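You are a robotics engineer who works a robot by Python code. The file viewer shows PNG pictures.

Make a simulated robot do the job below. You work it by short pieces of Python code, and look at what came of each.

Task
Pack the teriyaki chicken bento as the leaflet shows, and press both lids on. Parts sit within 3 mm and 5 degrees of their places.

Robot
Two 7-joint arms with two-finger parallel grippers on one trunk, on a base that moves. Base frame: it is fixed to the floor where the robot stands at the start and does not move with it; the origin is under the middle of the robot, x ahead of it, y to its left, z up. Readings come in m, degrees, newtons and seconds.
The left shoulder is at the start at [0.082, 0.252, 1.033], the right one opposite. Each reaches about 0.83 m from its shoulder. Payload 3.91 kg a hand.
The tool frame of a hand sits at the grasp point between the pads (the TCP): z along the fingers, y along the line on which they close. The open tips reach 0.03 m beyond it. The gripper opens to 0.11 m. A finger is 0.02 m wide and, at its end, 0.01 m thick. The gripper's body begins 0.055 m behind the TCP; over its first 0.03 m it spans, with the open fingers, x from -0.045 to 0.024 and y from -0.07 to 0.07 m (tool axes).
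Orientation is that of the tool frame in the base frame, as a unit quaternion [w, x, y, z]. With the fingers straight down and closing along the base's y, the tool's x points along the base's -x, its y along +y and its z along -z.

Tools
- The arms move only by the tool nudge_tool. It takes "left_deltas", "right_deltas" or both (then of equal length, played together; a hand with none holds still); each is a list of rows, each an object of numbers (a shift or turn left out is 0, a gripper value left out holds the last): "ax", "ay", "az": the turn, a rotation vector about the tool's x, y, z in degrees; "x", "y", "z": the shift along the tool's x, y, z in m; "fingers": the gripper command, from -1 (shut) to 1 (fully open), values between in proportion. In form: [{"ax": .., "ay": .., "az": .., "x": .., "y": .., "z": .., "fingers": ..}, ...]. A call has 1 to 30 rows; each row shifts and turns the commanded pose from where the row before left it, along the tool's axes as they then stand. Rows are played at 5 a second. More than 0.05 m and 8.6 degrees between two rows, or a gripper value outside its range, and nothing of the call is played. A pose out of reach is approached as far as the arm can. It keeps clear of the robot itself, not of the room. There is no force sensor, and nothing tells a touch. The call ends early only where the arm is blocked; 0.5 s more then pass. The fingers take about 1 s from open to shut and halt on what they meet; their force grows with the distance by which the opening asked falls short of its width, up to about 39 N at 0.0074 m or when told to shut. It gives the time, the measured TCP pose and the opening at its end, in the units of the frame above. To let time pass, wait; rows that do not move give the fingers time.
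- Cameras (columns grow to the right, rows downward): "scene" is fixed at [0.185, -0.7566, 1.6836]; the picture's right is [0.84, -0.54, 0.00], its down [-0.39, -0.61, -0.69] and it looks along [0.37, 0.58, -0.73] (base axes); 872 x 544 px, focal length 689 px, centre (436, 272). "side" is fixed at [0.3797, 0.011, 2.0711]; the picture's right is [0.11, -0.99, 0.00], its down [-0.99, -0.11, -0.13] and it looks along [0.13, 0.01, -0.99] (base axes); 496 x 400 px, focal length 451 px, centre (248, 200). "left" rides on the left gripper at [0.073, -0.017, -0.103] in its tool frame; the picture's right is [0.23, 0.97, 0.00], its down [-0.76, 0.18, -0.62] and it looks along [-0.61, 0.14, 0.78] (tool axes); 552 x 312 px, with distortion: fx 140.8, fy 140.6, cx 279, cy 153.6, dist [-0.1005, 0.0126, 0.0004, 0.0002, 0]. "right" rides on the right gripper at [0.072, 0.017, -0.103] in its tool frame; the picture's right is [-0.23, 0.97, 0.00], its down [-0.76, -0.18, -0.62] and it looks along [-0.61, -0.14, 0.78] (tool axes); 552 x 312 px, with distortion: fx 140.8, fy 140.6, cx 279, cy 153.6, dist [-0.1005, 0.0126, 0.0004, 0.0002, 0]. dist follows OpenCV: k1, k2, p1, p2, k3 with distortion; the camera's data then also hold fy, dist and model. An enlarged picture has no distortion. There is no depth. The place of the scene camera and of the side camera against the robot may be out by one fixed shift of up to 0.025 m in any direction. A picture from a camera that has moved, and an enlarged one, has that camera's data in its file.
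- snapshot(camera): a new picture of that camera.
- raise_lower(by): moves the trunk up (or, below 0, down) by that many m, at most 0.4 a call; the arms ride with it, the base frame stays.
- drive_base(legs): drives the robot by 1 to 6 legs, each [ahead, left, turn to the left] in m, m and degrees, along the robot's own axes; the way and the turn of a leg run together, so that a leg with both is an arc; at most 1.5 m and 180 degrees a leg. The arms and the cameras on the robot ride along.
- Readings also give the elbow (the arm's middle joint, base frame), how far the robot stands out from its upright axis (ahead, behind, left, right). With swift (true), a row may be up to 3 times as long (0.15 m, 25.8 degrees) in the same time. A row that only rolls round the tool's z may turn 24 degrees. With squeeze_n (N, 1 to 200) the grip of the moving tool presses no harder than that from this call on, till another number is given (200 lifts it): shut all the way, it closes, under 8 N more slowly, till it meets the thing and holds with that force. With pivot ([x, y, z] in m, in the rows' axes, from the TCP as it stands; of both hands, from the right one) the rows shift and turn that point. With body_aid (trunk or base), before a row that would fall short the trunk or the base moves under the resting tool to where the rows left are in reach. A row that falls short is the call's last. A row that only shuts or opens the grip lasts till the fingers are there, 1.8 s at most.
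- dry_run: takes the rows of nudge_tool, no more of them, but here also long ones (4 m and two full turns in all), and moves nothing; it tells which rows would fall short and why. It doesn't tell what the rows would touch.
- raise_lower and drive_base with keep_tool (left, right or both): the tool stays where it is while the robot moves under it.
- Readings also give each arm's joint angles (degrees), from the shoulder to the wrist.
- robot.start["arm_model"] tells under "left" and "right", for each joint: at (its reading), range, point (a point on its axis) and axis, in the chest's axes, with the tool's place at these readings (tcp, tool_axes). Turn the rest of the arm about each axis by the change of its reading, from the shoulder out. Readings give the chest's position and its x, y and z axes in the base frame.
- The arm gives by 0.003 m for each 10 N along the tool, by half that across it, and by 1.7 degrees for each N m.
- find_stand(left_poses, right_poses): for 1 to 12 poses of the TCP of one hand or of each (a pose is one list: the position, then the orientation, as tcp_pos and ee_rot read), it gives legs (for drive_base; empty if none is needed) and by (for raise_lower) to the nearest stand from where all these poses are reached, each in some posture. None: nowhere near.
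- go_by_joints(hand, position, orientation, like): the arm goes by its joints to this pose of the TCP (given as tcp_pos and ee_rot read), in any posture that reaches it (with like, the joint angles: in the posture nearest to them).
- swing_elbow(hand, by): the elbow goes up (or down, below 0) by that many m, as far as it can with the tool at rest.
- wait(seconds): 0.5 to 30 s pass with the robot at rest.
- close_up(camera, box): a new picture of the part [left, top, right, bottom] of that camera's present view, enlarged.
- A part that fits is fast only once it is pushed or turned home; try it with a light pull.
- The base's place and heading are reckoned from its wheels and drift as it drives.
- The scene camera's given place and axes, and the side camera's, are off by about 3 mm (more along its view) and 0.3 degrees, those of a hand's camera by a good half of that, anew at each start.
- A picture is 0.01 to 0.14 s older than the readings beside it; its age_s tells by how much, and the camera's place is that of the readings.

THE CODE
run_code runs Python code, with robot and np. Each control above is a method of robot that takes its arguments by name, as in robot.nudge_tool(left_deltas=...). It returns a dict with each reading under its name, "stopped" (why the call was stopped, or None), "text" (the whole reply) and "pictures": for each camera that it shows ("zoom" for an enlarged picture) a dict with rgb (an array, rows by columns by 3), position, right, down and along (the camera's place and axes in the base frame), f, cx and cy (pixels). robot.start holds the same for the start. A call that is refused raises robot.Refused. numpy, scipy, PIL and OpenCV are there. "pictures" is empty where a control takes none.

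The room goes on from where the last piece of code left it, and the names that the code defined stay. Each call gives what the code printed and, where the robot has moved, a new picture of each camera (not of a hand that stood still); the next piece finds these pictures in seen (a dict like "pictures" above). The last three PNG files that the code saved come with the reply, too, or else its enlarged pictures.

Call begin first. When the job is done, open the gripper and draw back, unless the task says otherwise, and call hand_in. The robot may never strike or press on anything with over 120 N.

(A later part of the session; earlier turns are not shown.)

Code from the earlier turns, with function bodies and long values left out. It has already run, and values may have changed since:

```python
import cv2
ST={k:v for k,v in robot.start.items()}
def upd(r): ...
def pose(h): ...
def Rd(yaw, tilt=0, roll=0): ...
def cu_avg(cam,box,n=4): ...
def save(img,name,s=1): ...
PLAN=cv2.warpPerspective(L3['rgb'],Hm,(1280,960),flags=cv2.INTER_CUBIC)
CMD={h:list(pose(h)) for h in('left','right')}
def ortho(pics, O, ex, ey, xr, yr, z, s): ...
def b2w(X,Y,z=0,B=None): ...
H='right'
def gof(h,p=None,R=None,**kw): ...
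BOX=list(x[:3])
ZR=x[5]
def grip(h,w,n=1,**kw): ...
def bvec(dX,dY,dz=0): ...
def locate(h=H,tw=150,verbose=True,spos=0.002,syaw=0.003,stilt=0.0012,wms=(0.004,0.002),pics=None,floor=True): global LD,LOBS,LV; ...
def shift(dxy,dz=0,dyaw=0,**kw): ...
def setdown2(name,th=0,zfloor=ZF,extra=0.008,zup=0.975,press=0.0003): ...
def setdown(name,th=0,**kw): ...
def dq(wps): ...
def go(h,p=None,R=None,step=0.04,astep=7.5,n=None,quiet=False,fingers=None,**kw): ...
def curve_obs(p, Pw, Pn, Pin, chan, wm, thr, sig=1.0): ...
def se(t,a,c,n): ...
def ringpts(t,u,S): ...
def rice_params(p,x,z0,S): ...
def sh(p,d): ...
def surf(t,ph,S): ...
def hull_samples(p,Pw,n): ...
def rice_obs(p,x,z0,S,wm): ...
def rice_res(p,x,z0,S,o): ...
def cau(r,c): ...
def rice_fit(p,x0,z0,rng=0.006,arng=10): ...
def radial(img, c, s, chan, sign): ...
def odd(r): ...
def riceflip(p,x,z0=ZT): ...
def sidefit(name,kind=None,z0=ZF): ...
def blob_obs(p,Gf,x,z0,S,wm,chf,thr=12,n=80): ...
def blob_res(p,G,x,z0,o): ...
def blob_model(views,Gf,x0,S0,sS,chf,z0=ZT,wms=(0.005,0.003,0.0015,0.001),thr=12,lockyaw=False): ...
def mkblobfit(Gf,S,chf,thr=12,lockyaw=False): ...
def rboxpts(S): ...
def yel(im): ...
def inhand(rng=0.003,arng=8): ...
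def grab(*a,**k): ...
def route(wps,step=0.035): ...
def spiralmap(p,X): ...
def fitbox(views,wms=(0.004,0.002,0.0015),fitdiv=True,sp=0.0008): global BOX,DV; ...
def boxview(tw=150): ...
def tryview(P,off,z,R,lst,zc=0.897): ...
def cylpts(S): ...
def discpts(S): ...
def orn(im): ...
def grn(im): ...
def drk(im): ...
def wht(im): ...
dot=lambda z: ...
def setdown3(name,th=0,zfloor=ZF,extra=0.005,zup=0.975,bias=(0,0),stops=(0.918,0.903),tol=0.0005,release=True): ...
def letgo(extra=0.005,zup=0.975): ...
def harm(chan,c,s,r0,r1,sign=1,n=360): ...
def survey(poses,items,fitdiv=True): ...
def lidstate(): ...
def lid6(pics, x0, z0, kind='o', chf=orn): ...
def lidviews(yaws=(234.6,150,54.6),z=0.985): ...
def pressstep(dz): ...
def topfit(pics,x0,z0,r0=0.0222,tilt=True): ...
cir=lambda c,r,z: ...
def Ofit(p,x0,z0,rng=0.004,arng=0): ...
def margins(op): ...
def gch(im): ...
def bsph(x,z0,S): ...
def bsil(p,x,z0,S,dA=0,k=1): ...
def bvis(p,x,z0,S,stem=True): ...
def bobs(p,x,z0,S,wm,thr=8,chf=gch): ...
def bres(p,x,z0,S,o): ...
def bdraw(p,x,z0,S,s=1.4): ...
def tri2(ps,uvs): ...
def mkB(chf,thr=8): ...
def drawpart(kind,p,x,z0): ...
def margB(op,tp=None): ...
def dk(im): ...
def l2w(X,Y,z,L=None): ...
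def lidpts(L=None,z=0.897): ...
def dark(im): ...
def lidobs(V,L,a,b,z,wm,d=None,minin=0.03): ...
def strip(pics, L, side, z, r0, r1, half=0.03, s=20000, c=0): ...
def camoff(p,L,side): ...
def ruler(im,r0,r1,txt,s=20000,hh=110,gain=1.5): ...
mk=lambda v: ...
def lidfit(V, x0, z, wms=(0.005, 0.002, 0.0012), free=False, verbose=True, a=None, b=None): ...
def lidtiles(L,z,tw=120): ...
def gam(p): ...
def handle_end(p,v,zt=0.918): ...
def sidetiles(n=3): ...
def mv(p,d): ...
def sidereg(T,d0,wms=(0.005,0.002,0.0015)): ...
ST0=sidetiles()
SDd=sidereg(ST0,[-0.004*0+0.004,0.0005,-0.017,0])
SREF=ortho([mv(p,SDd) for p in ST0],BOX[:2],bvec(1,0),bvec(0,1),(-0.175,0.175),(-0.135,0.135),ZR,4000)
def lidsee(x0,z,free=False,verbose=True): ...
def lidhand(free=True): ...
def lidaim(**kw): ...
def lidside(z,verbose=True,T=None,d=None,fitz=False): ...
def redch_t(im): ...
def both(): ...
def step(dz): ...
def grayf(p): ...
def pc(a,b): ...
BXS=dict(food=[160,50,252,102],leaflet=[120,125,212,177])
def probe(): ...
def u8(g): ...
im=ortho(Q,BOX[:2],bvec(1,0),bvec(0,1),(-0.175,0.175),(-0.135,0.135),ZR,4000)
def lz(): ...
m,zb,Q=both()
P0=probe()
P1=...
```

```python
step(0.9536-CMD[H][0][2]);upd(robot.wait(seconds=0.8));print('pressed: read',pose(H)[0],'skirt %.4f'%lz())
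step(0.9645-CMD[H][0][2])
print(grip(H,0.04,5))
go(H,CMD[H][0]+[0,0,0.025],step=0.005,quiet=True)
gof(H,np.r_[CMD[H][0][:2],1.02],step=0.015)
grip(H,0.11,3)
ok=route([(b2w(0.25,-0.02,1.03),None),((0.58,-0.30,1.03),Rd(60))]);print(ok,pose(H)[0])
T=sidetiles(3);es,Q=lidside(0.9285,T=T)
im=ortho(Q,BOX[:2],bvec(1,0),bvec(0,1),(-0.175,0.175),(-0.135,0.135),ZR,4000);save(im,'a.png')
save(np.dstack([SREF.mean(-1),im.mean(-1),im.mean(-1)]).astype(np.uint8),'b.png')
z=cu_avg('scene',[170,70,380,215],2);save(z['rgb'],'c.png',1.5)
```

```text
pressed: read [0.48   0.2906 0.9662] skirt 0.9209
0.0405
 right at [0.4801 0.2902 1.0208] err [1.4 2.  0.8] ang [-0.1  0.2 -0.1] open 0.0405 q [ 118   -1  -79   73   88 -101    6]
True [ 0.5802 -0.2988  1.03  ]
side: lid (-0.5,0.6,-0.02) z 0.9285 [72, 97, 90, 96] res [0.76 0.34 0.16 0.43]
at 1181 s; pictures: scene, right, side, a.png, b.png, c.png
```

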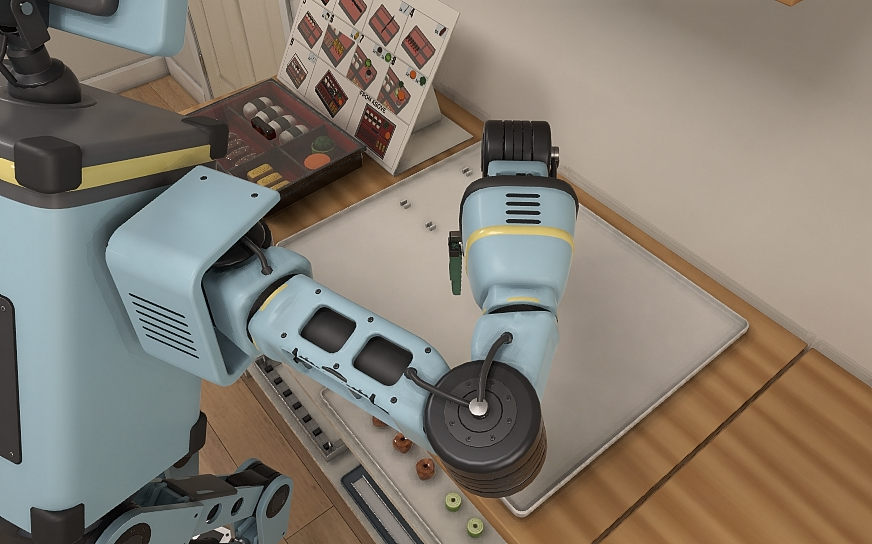

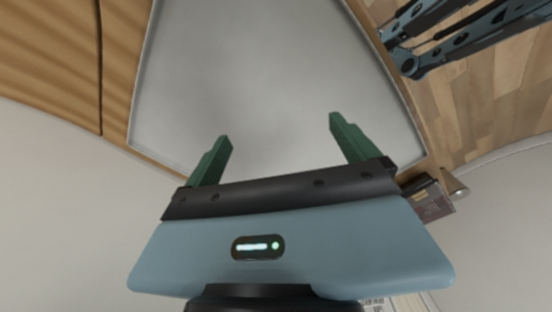

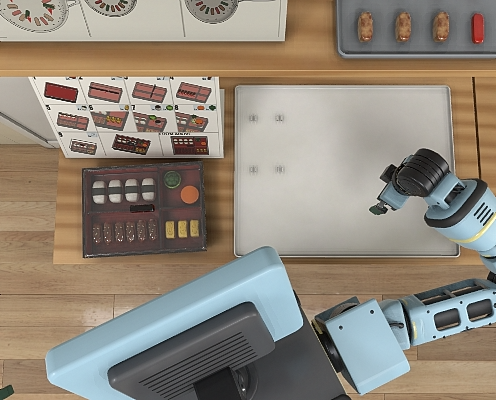

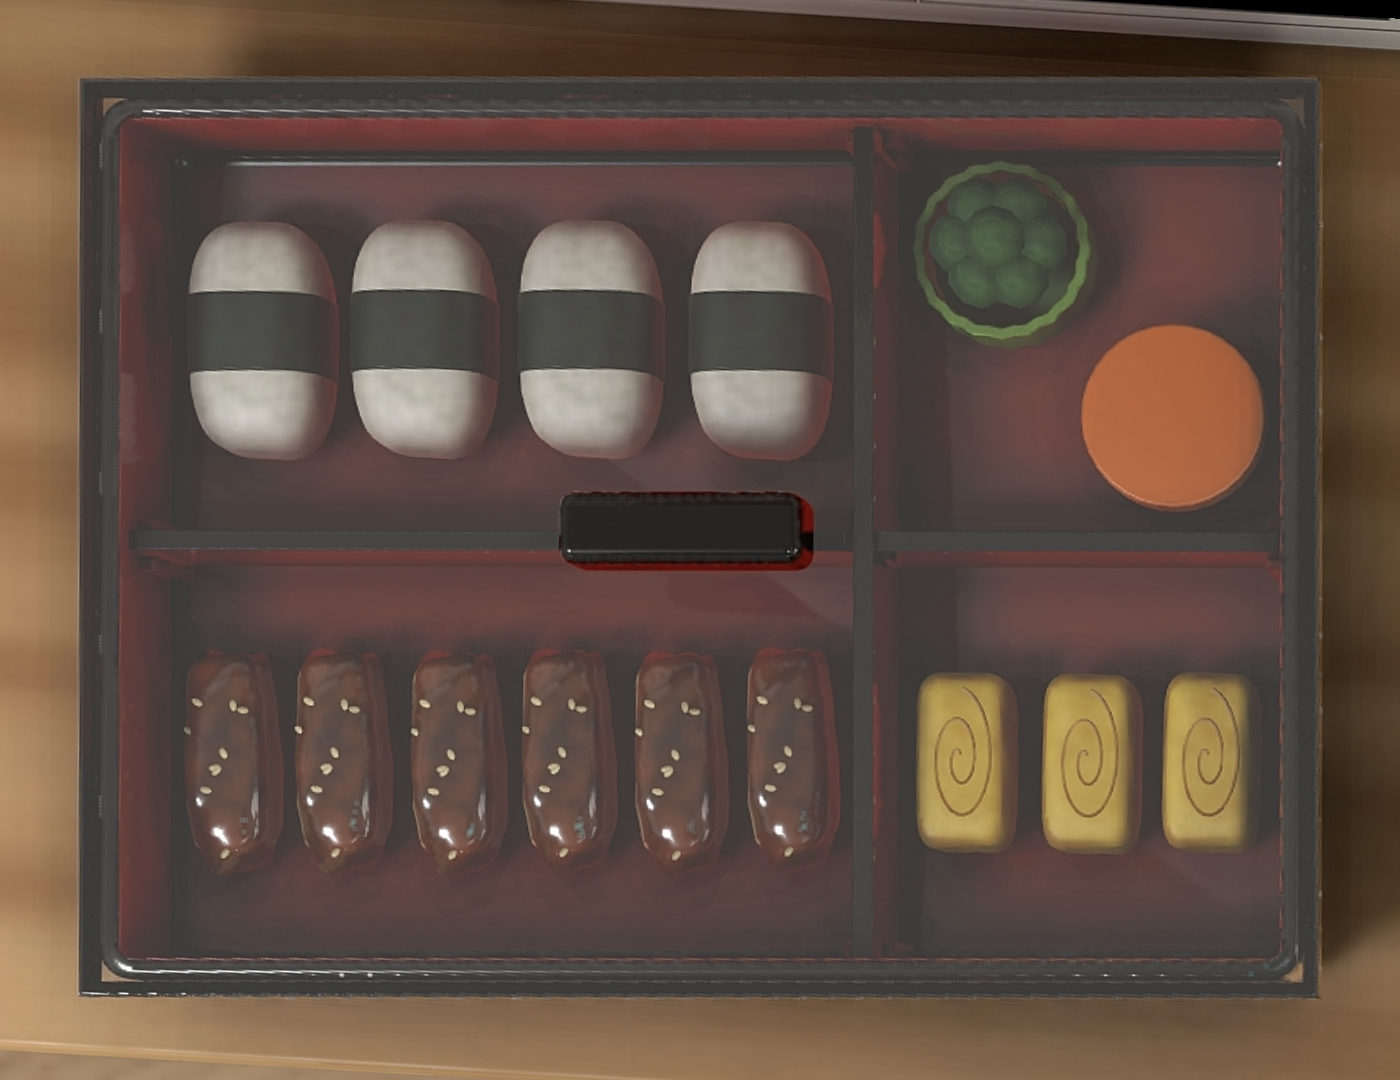

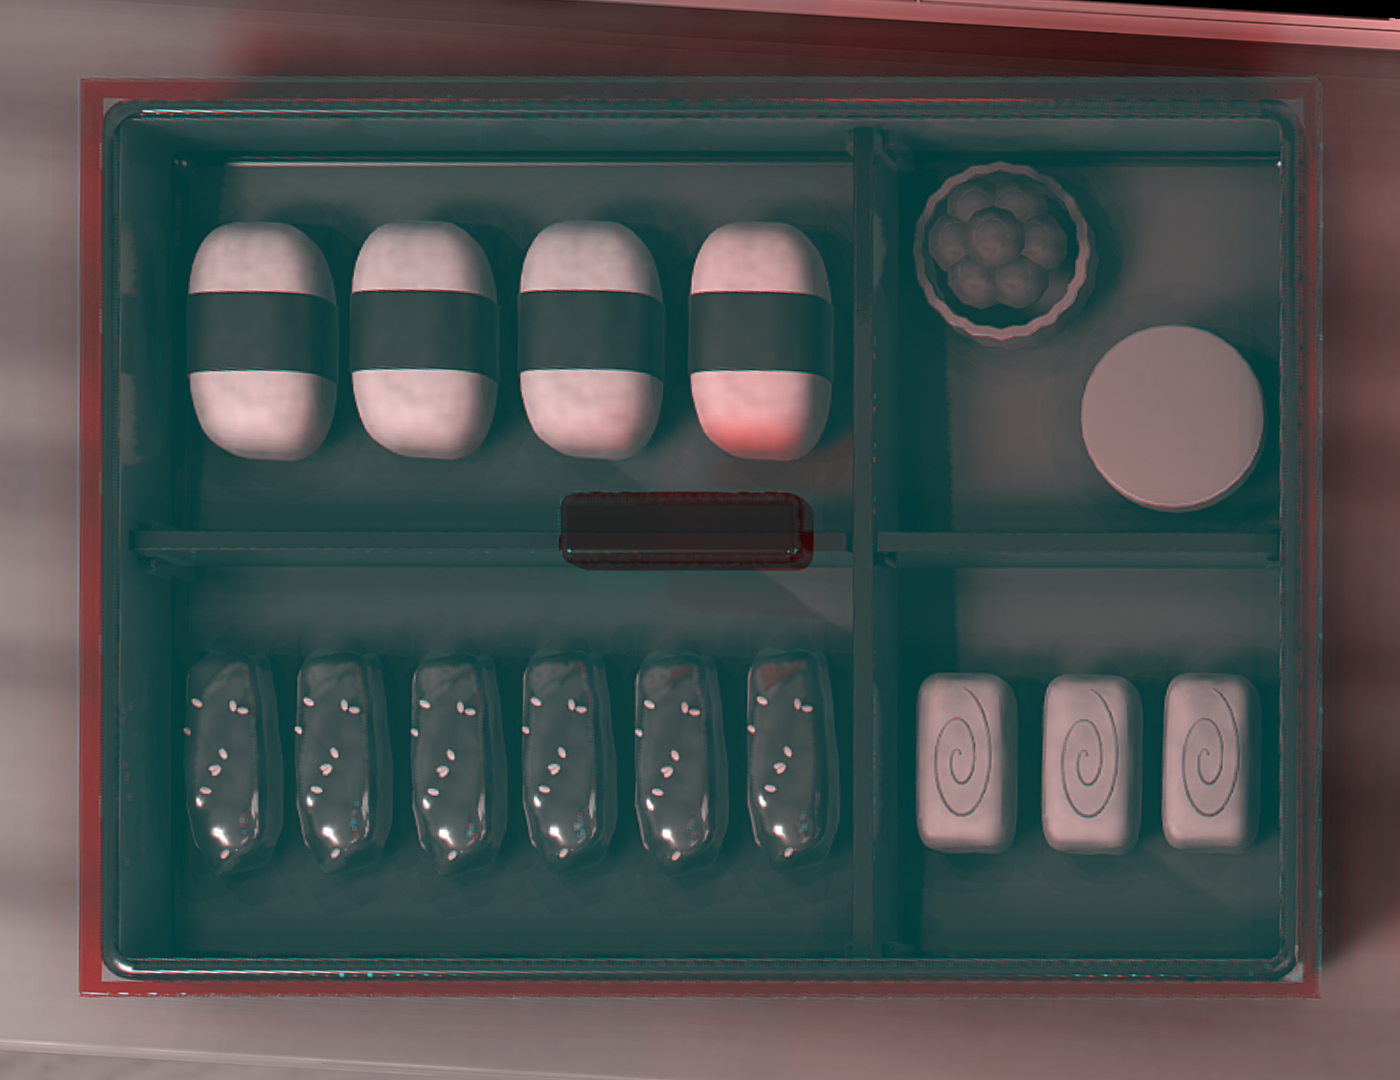

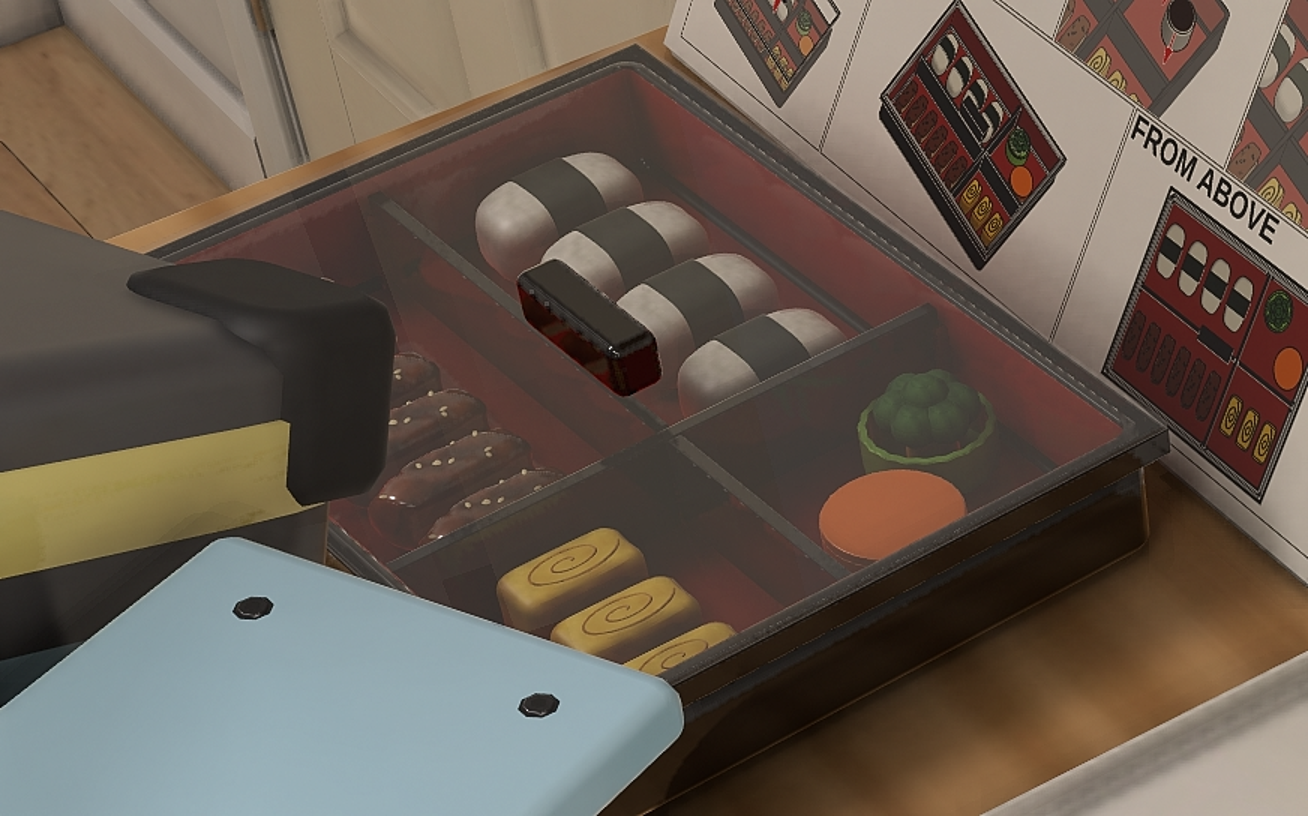

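```python
s=1180/0.3092
top=ortho([mv(p,SDd) for p in ST0],BOX[:2],bvec(1,0),bvec(0,1),(-642/s,(1280-642)/s),(-480/s,480/s),0.903,s)[:960,:1280]
g=cv2.GaussianBlur(top,(0,0),1.2);ed=cv2.Canny(g,30,80)>0
ov=np.clip(PLAN.astype(float)*1.5,0,255).astype(np.uint8)[:ed.shape[0],:ed.shape[1]];ov[ed]=(0,255,255);save(ov,'a.png')
now=robot.snapshot(camera='side')['pictures']['side']['rgb'];st=robot.start['pictures']['side']['rgb']
save(np.hstack([st,now]),'b.png',1.6)
print(ST['left_opening'],ST['right_opening'],ST['left_tcp_pos'],ST['right_tcp_pos'])
```

```text
0.11 0.1095 [0.0217, 0.5376, 1.0774] [0.5802, -0.2988, 1.03]
at 1181 s; pictures: a.png, b.png
```

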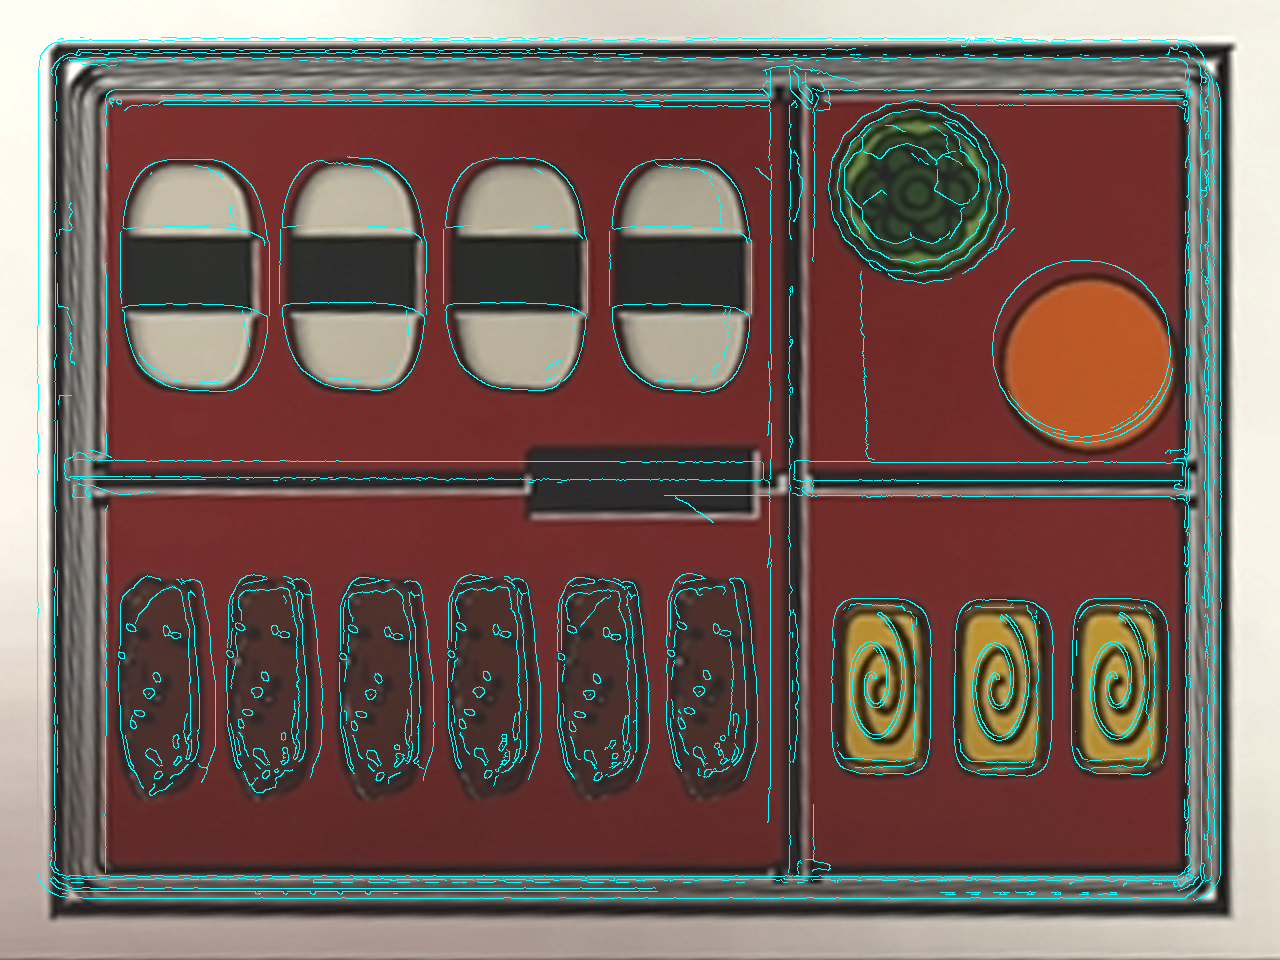

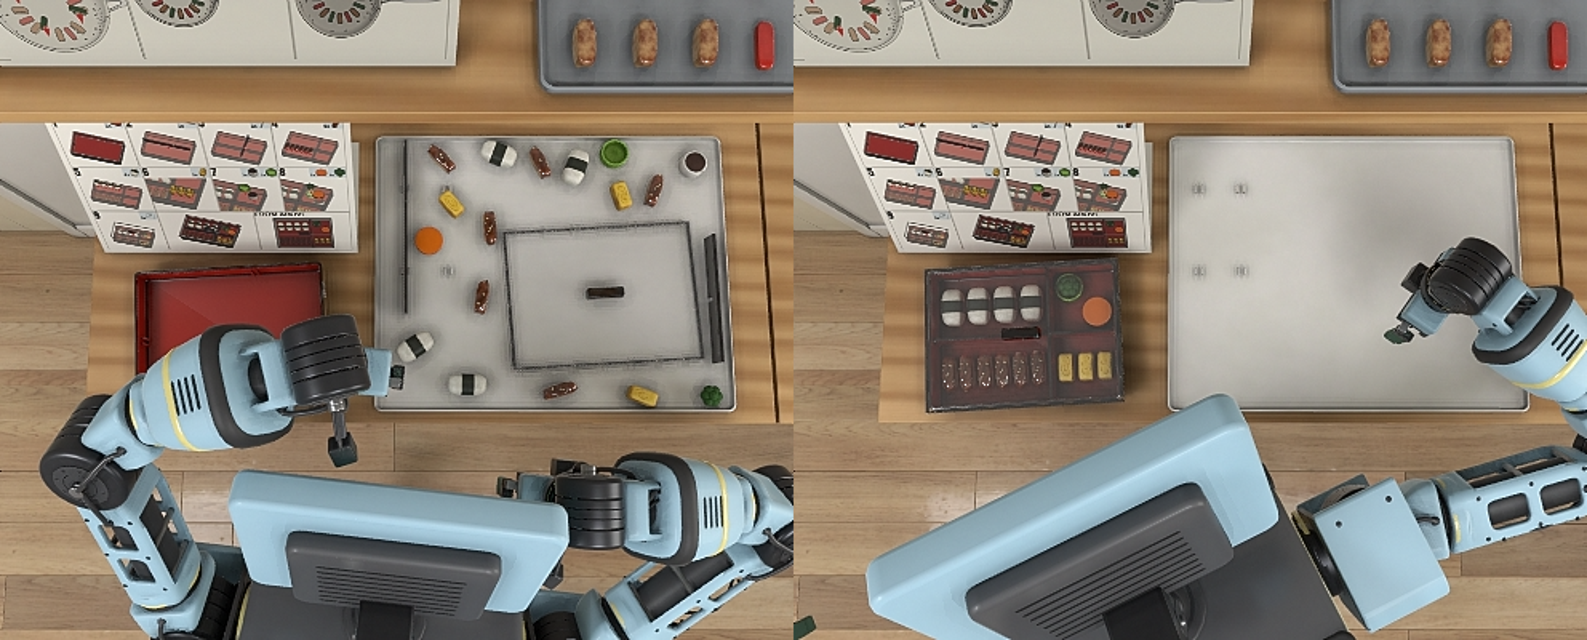

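Request:
hand_in()

```text
Handed in.
```

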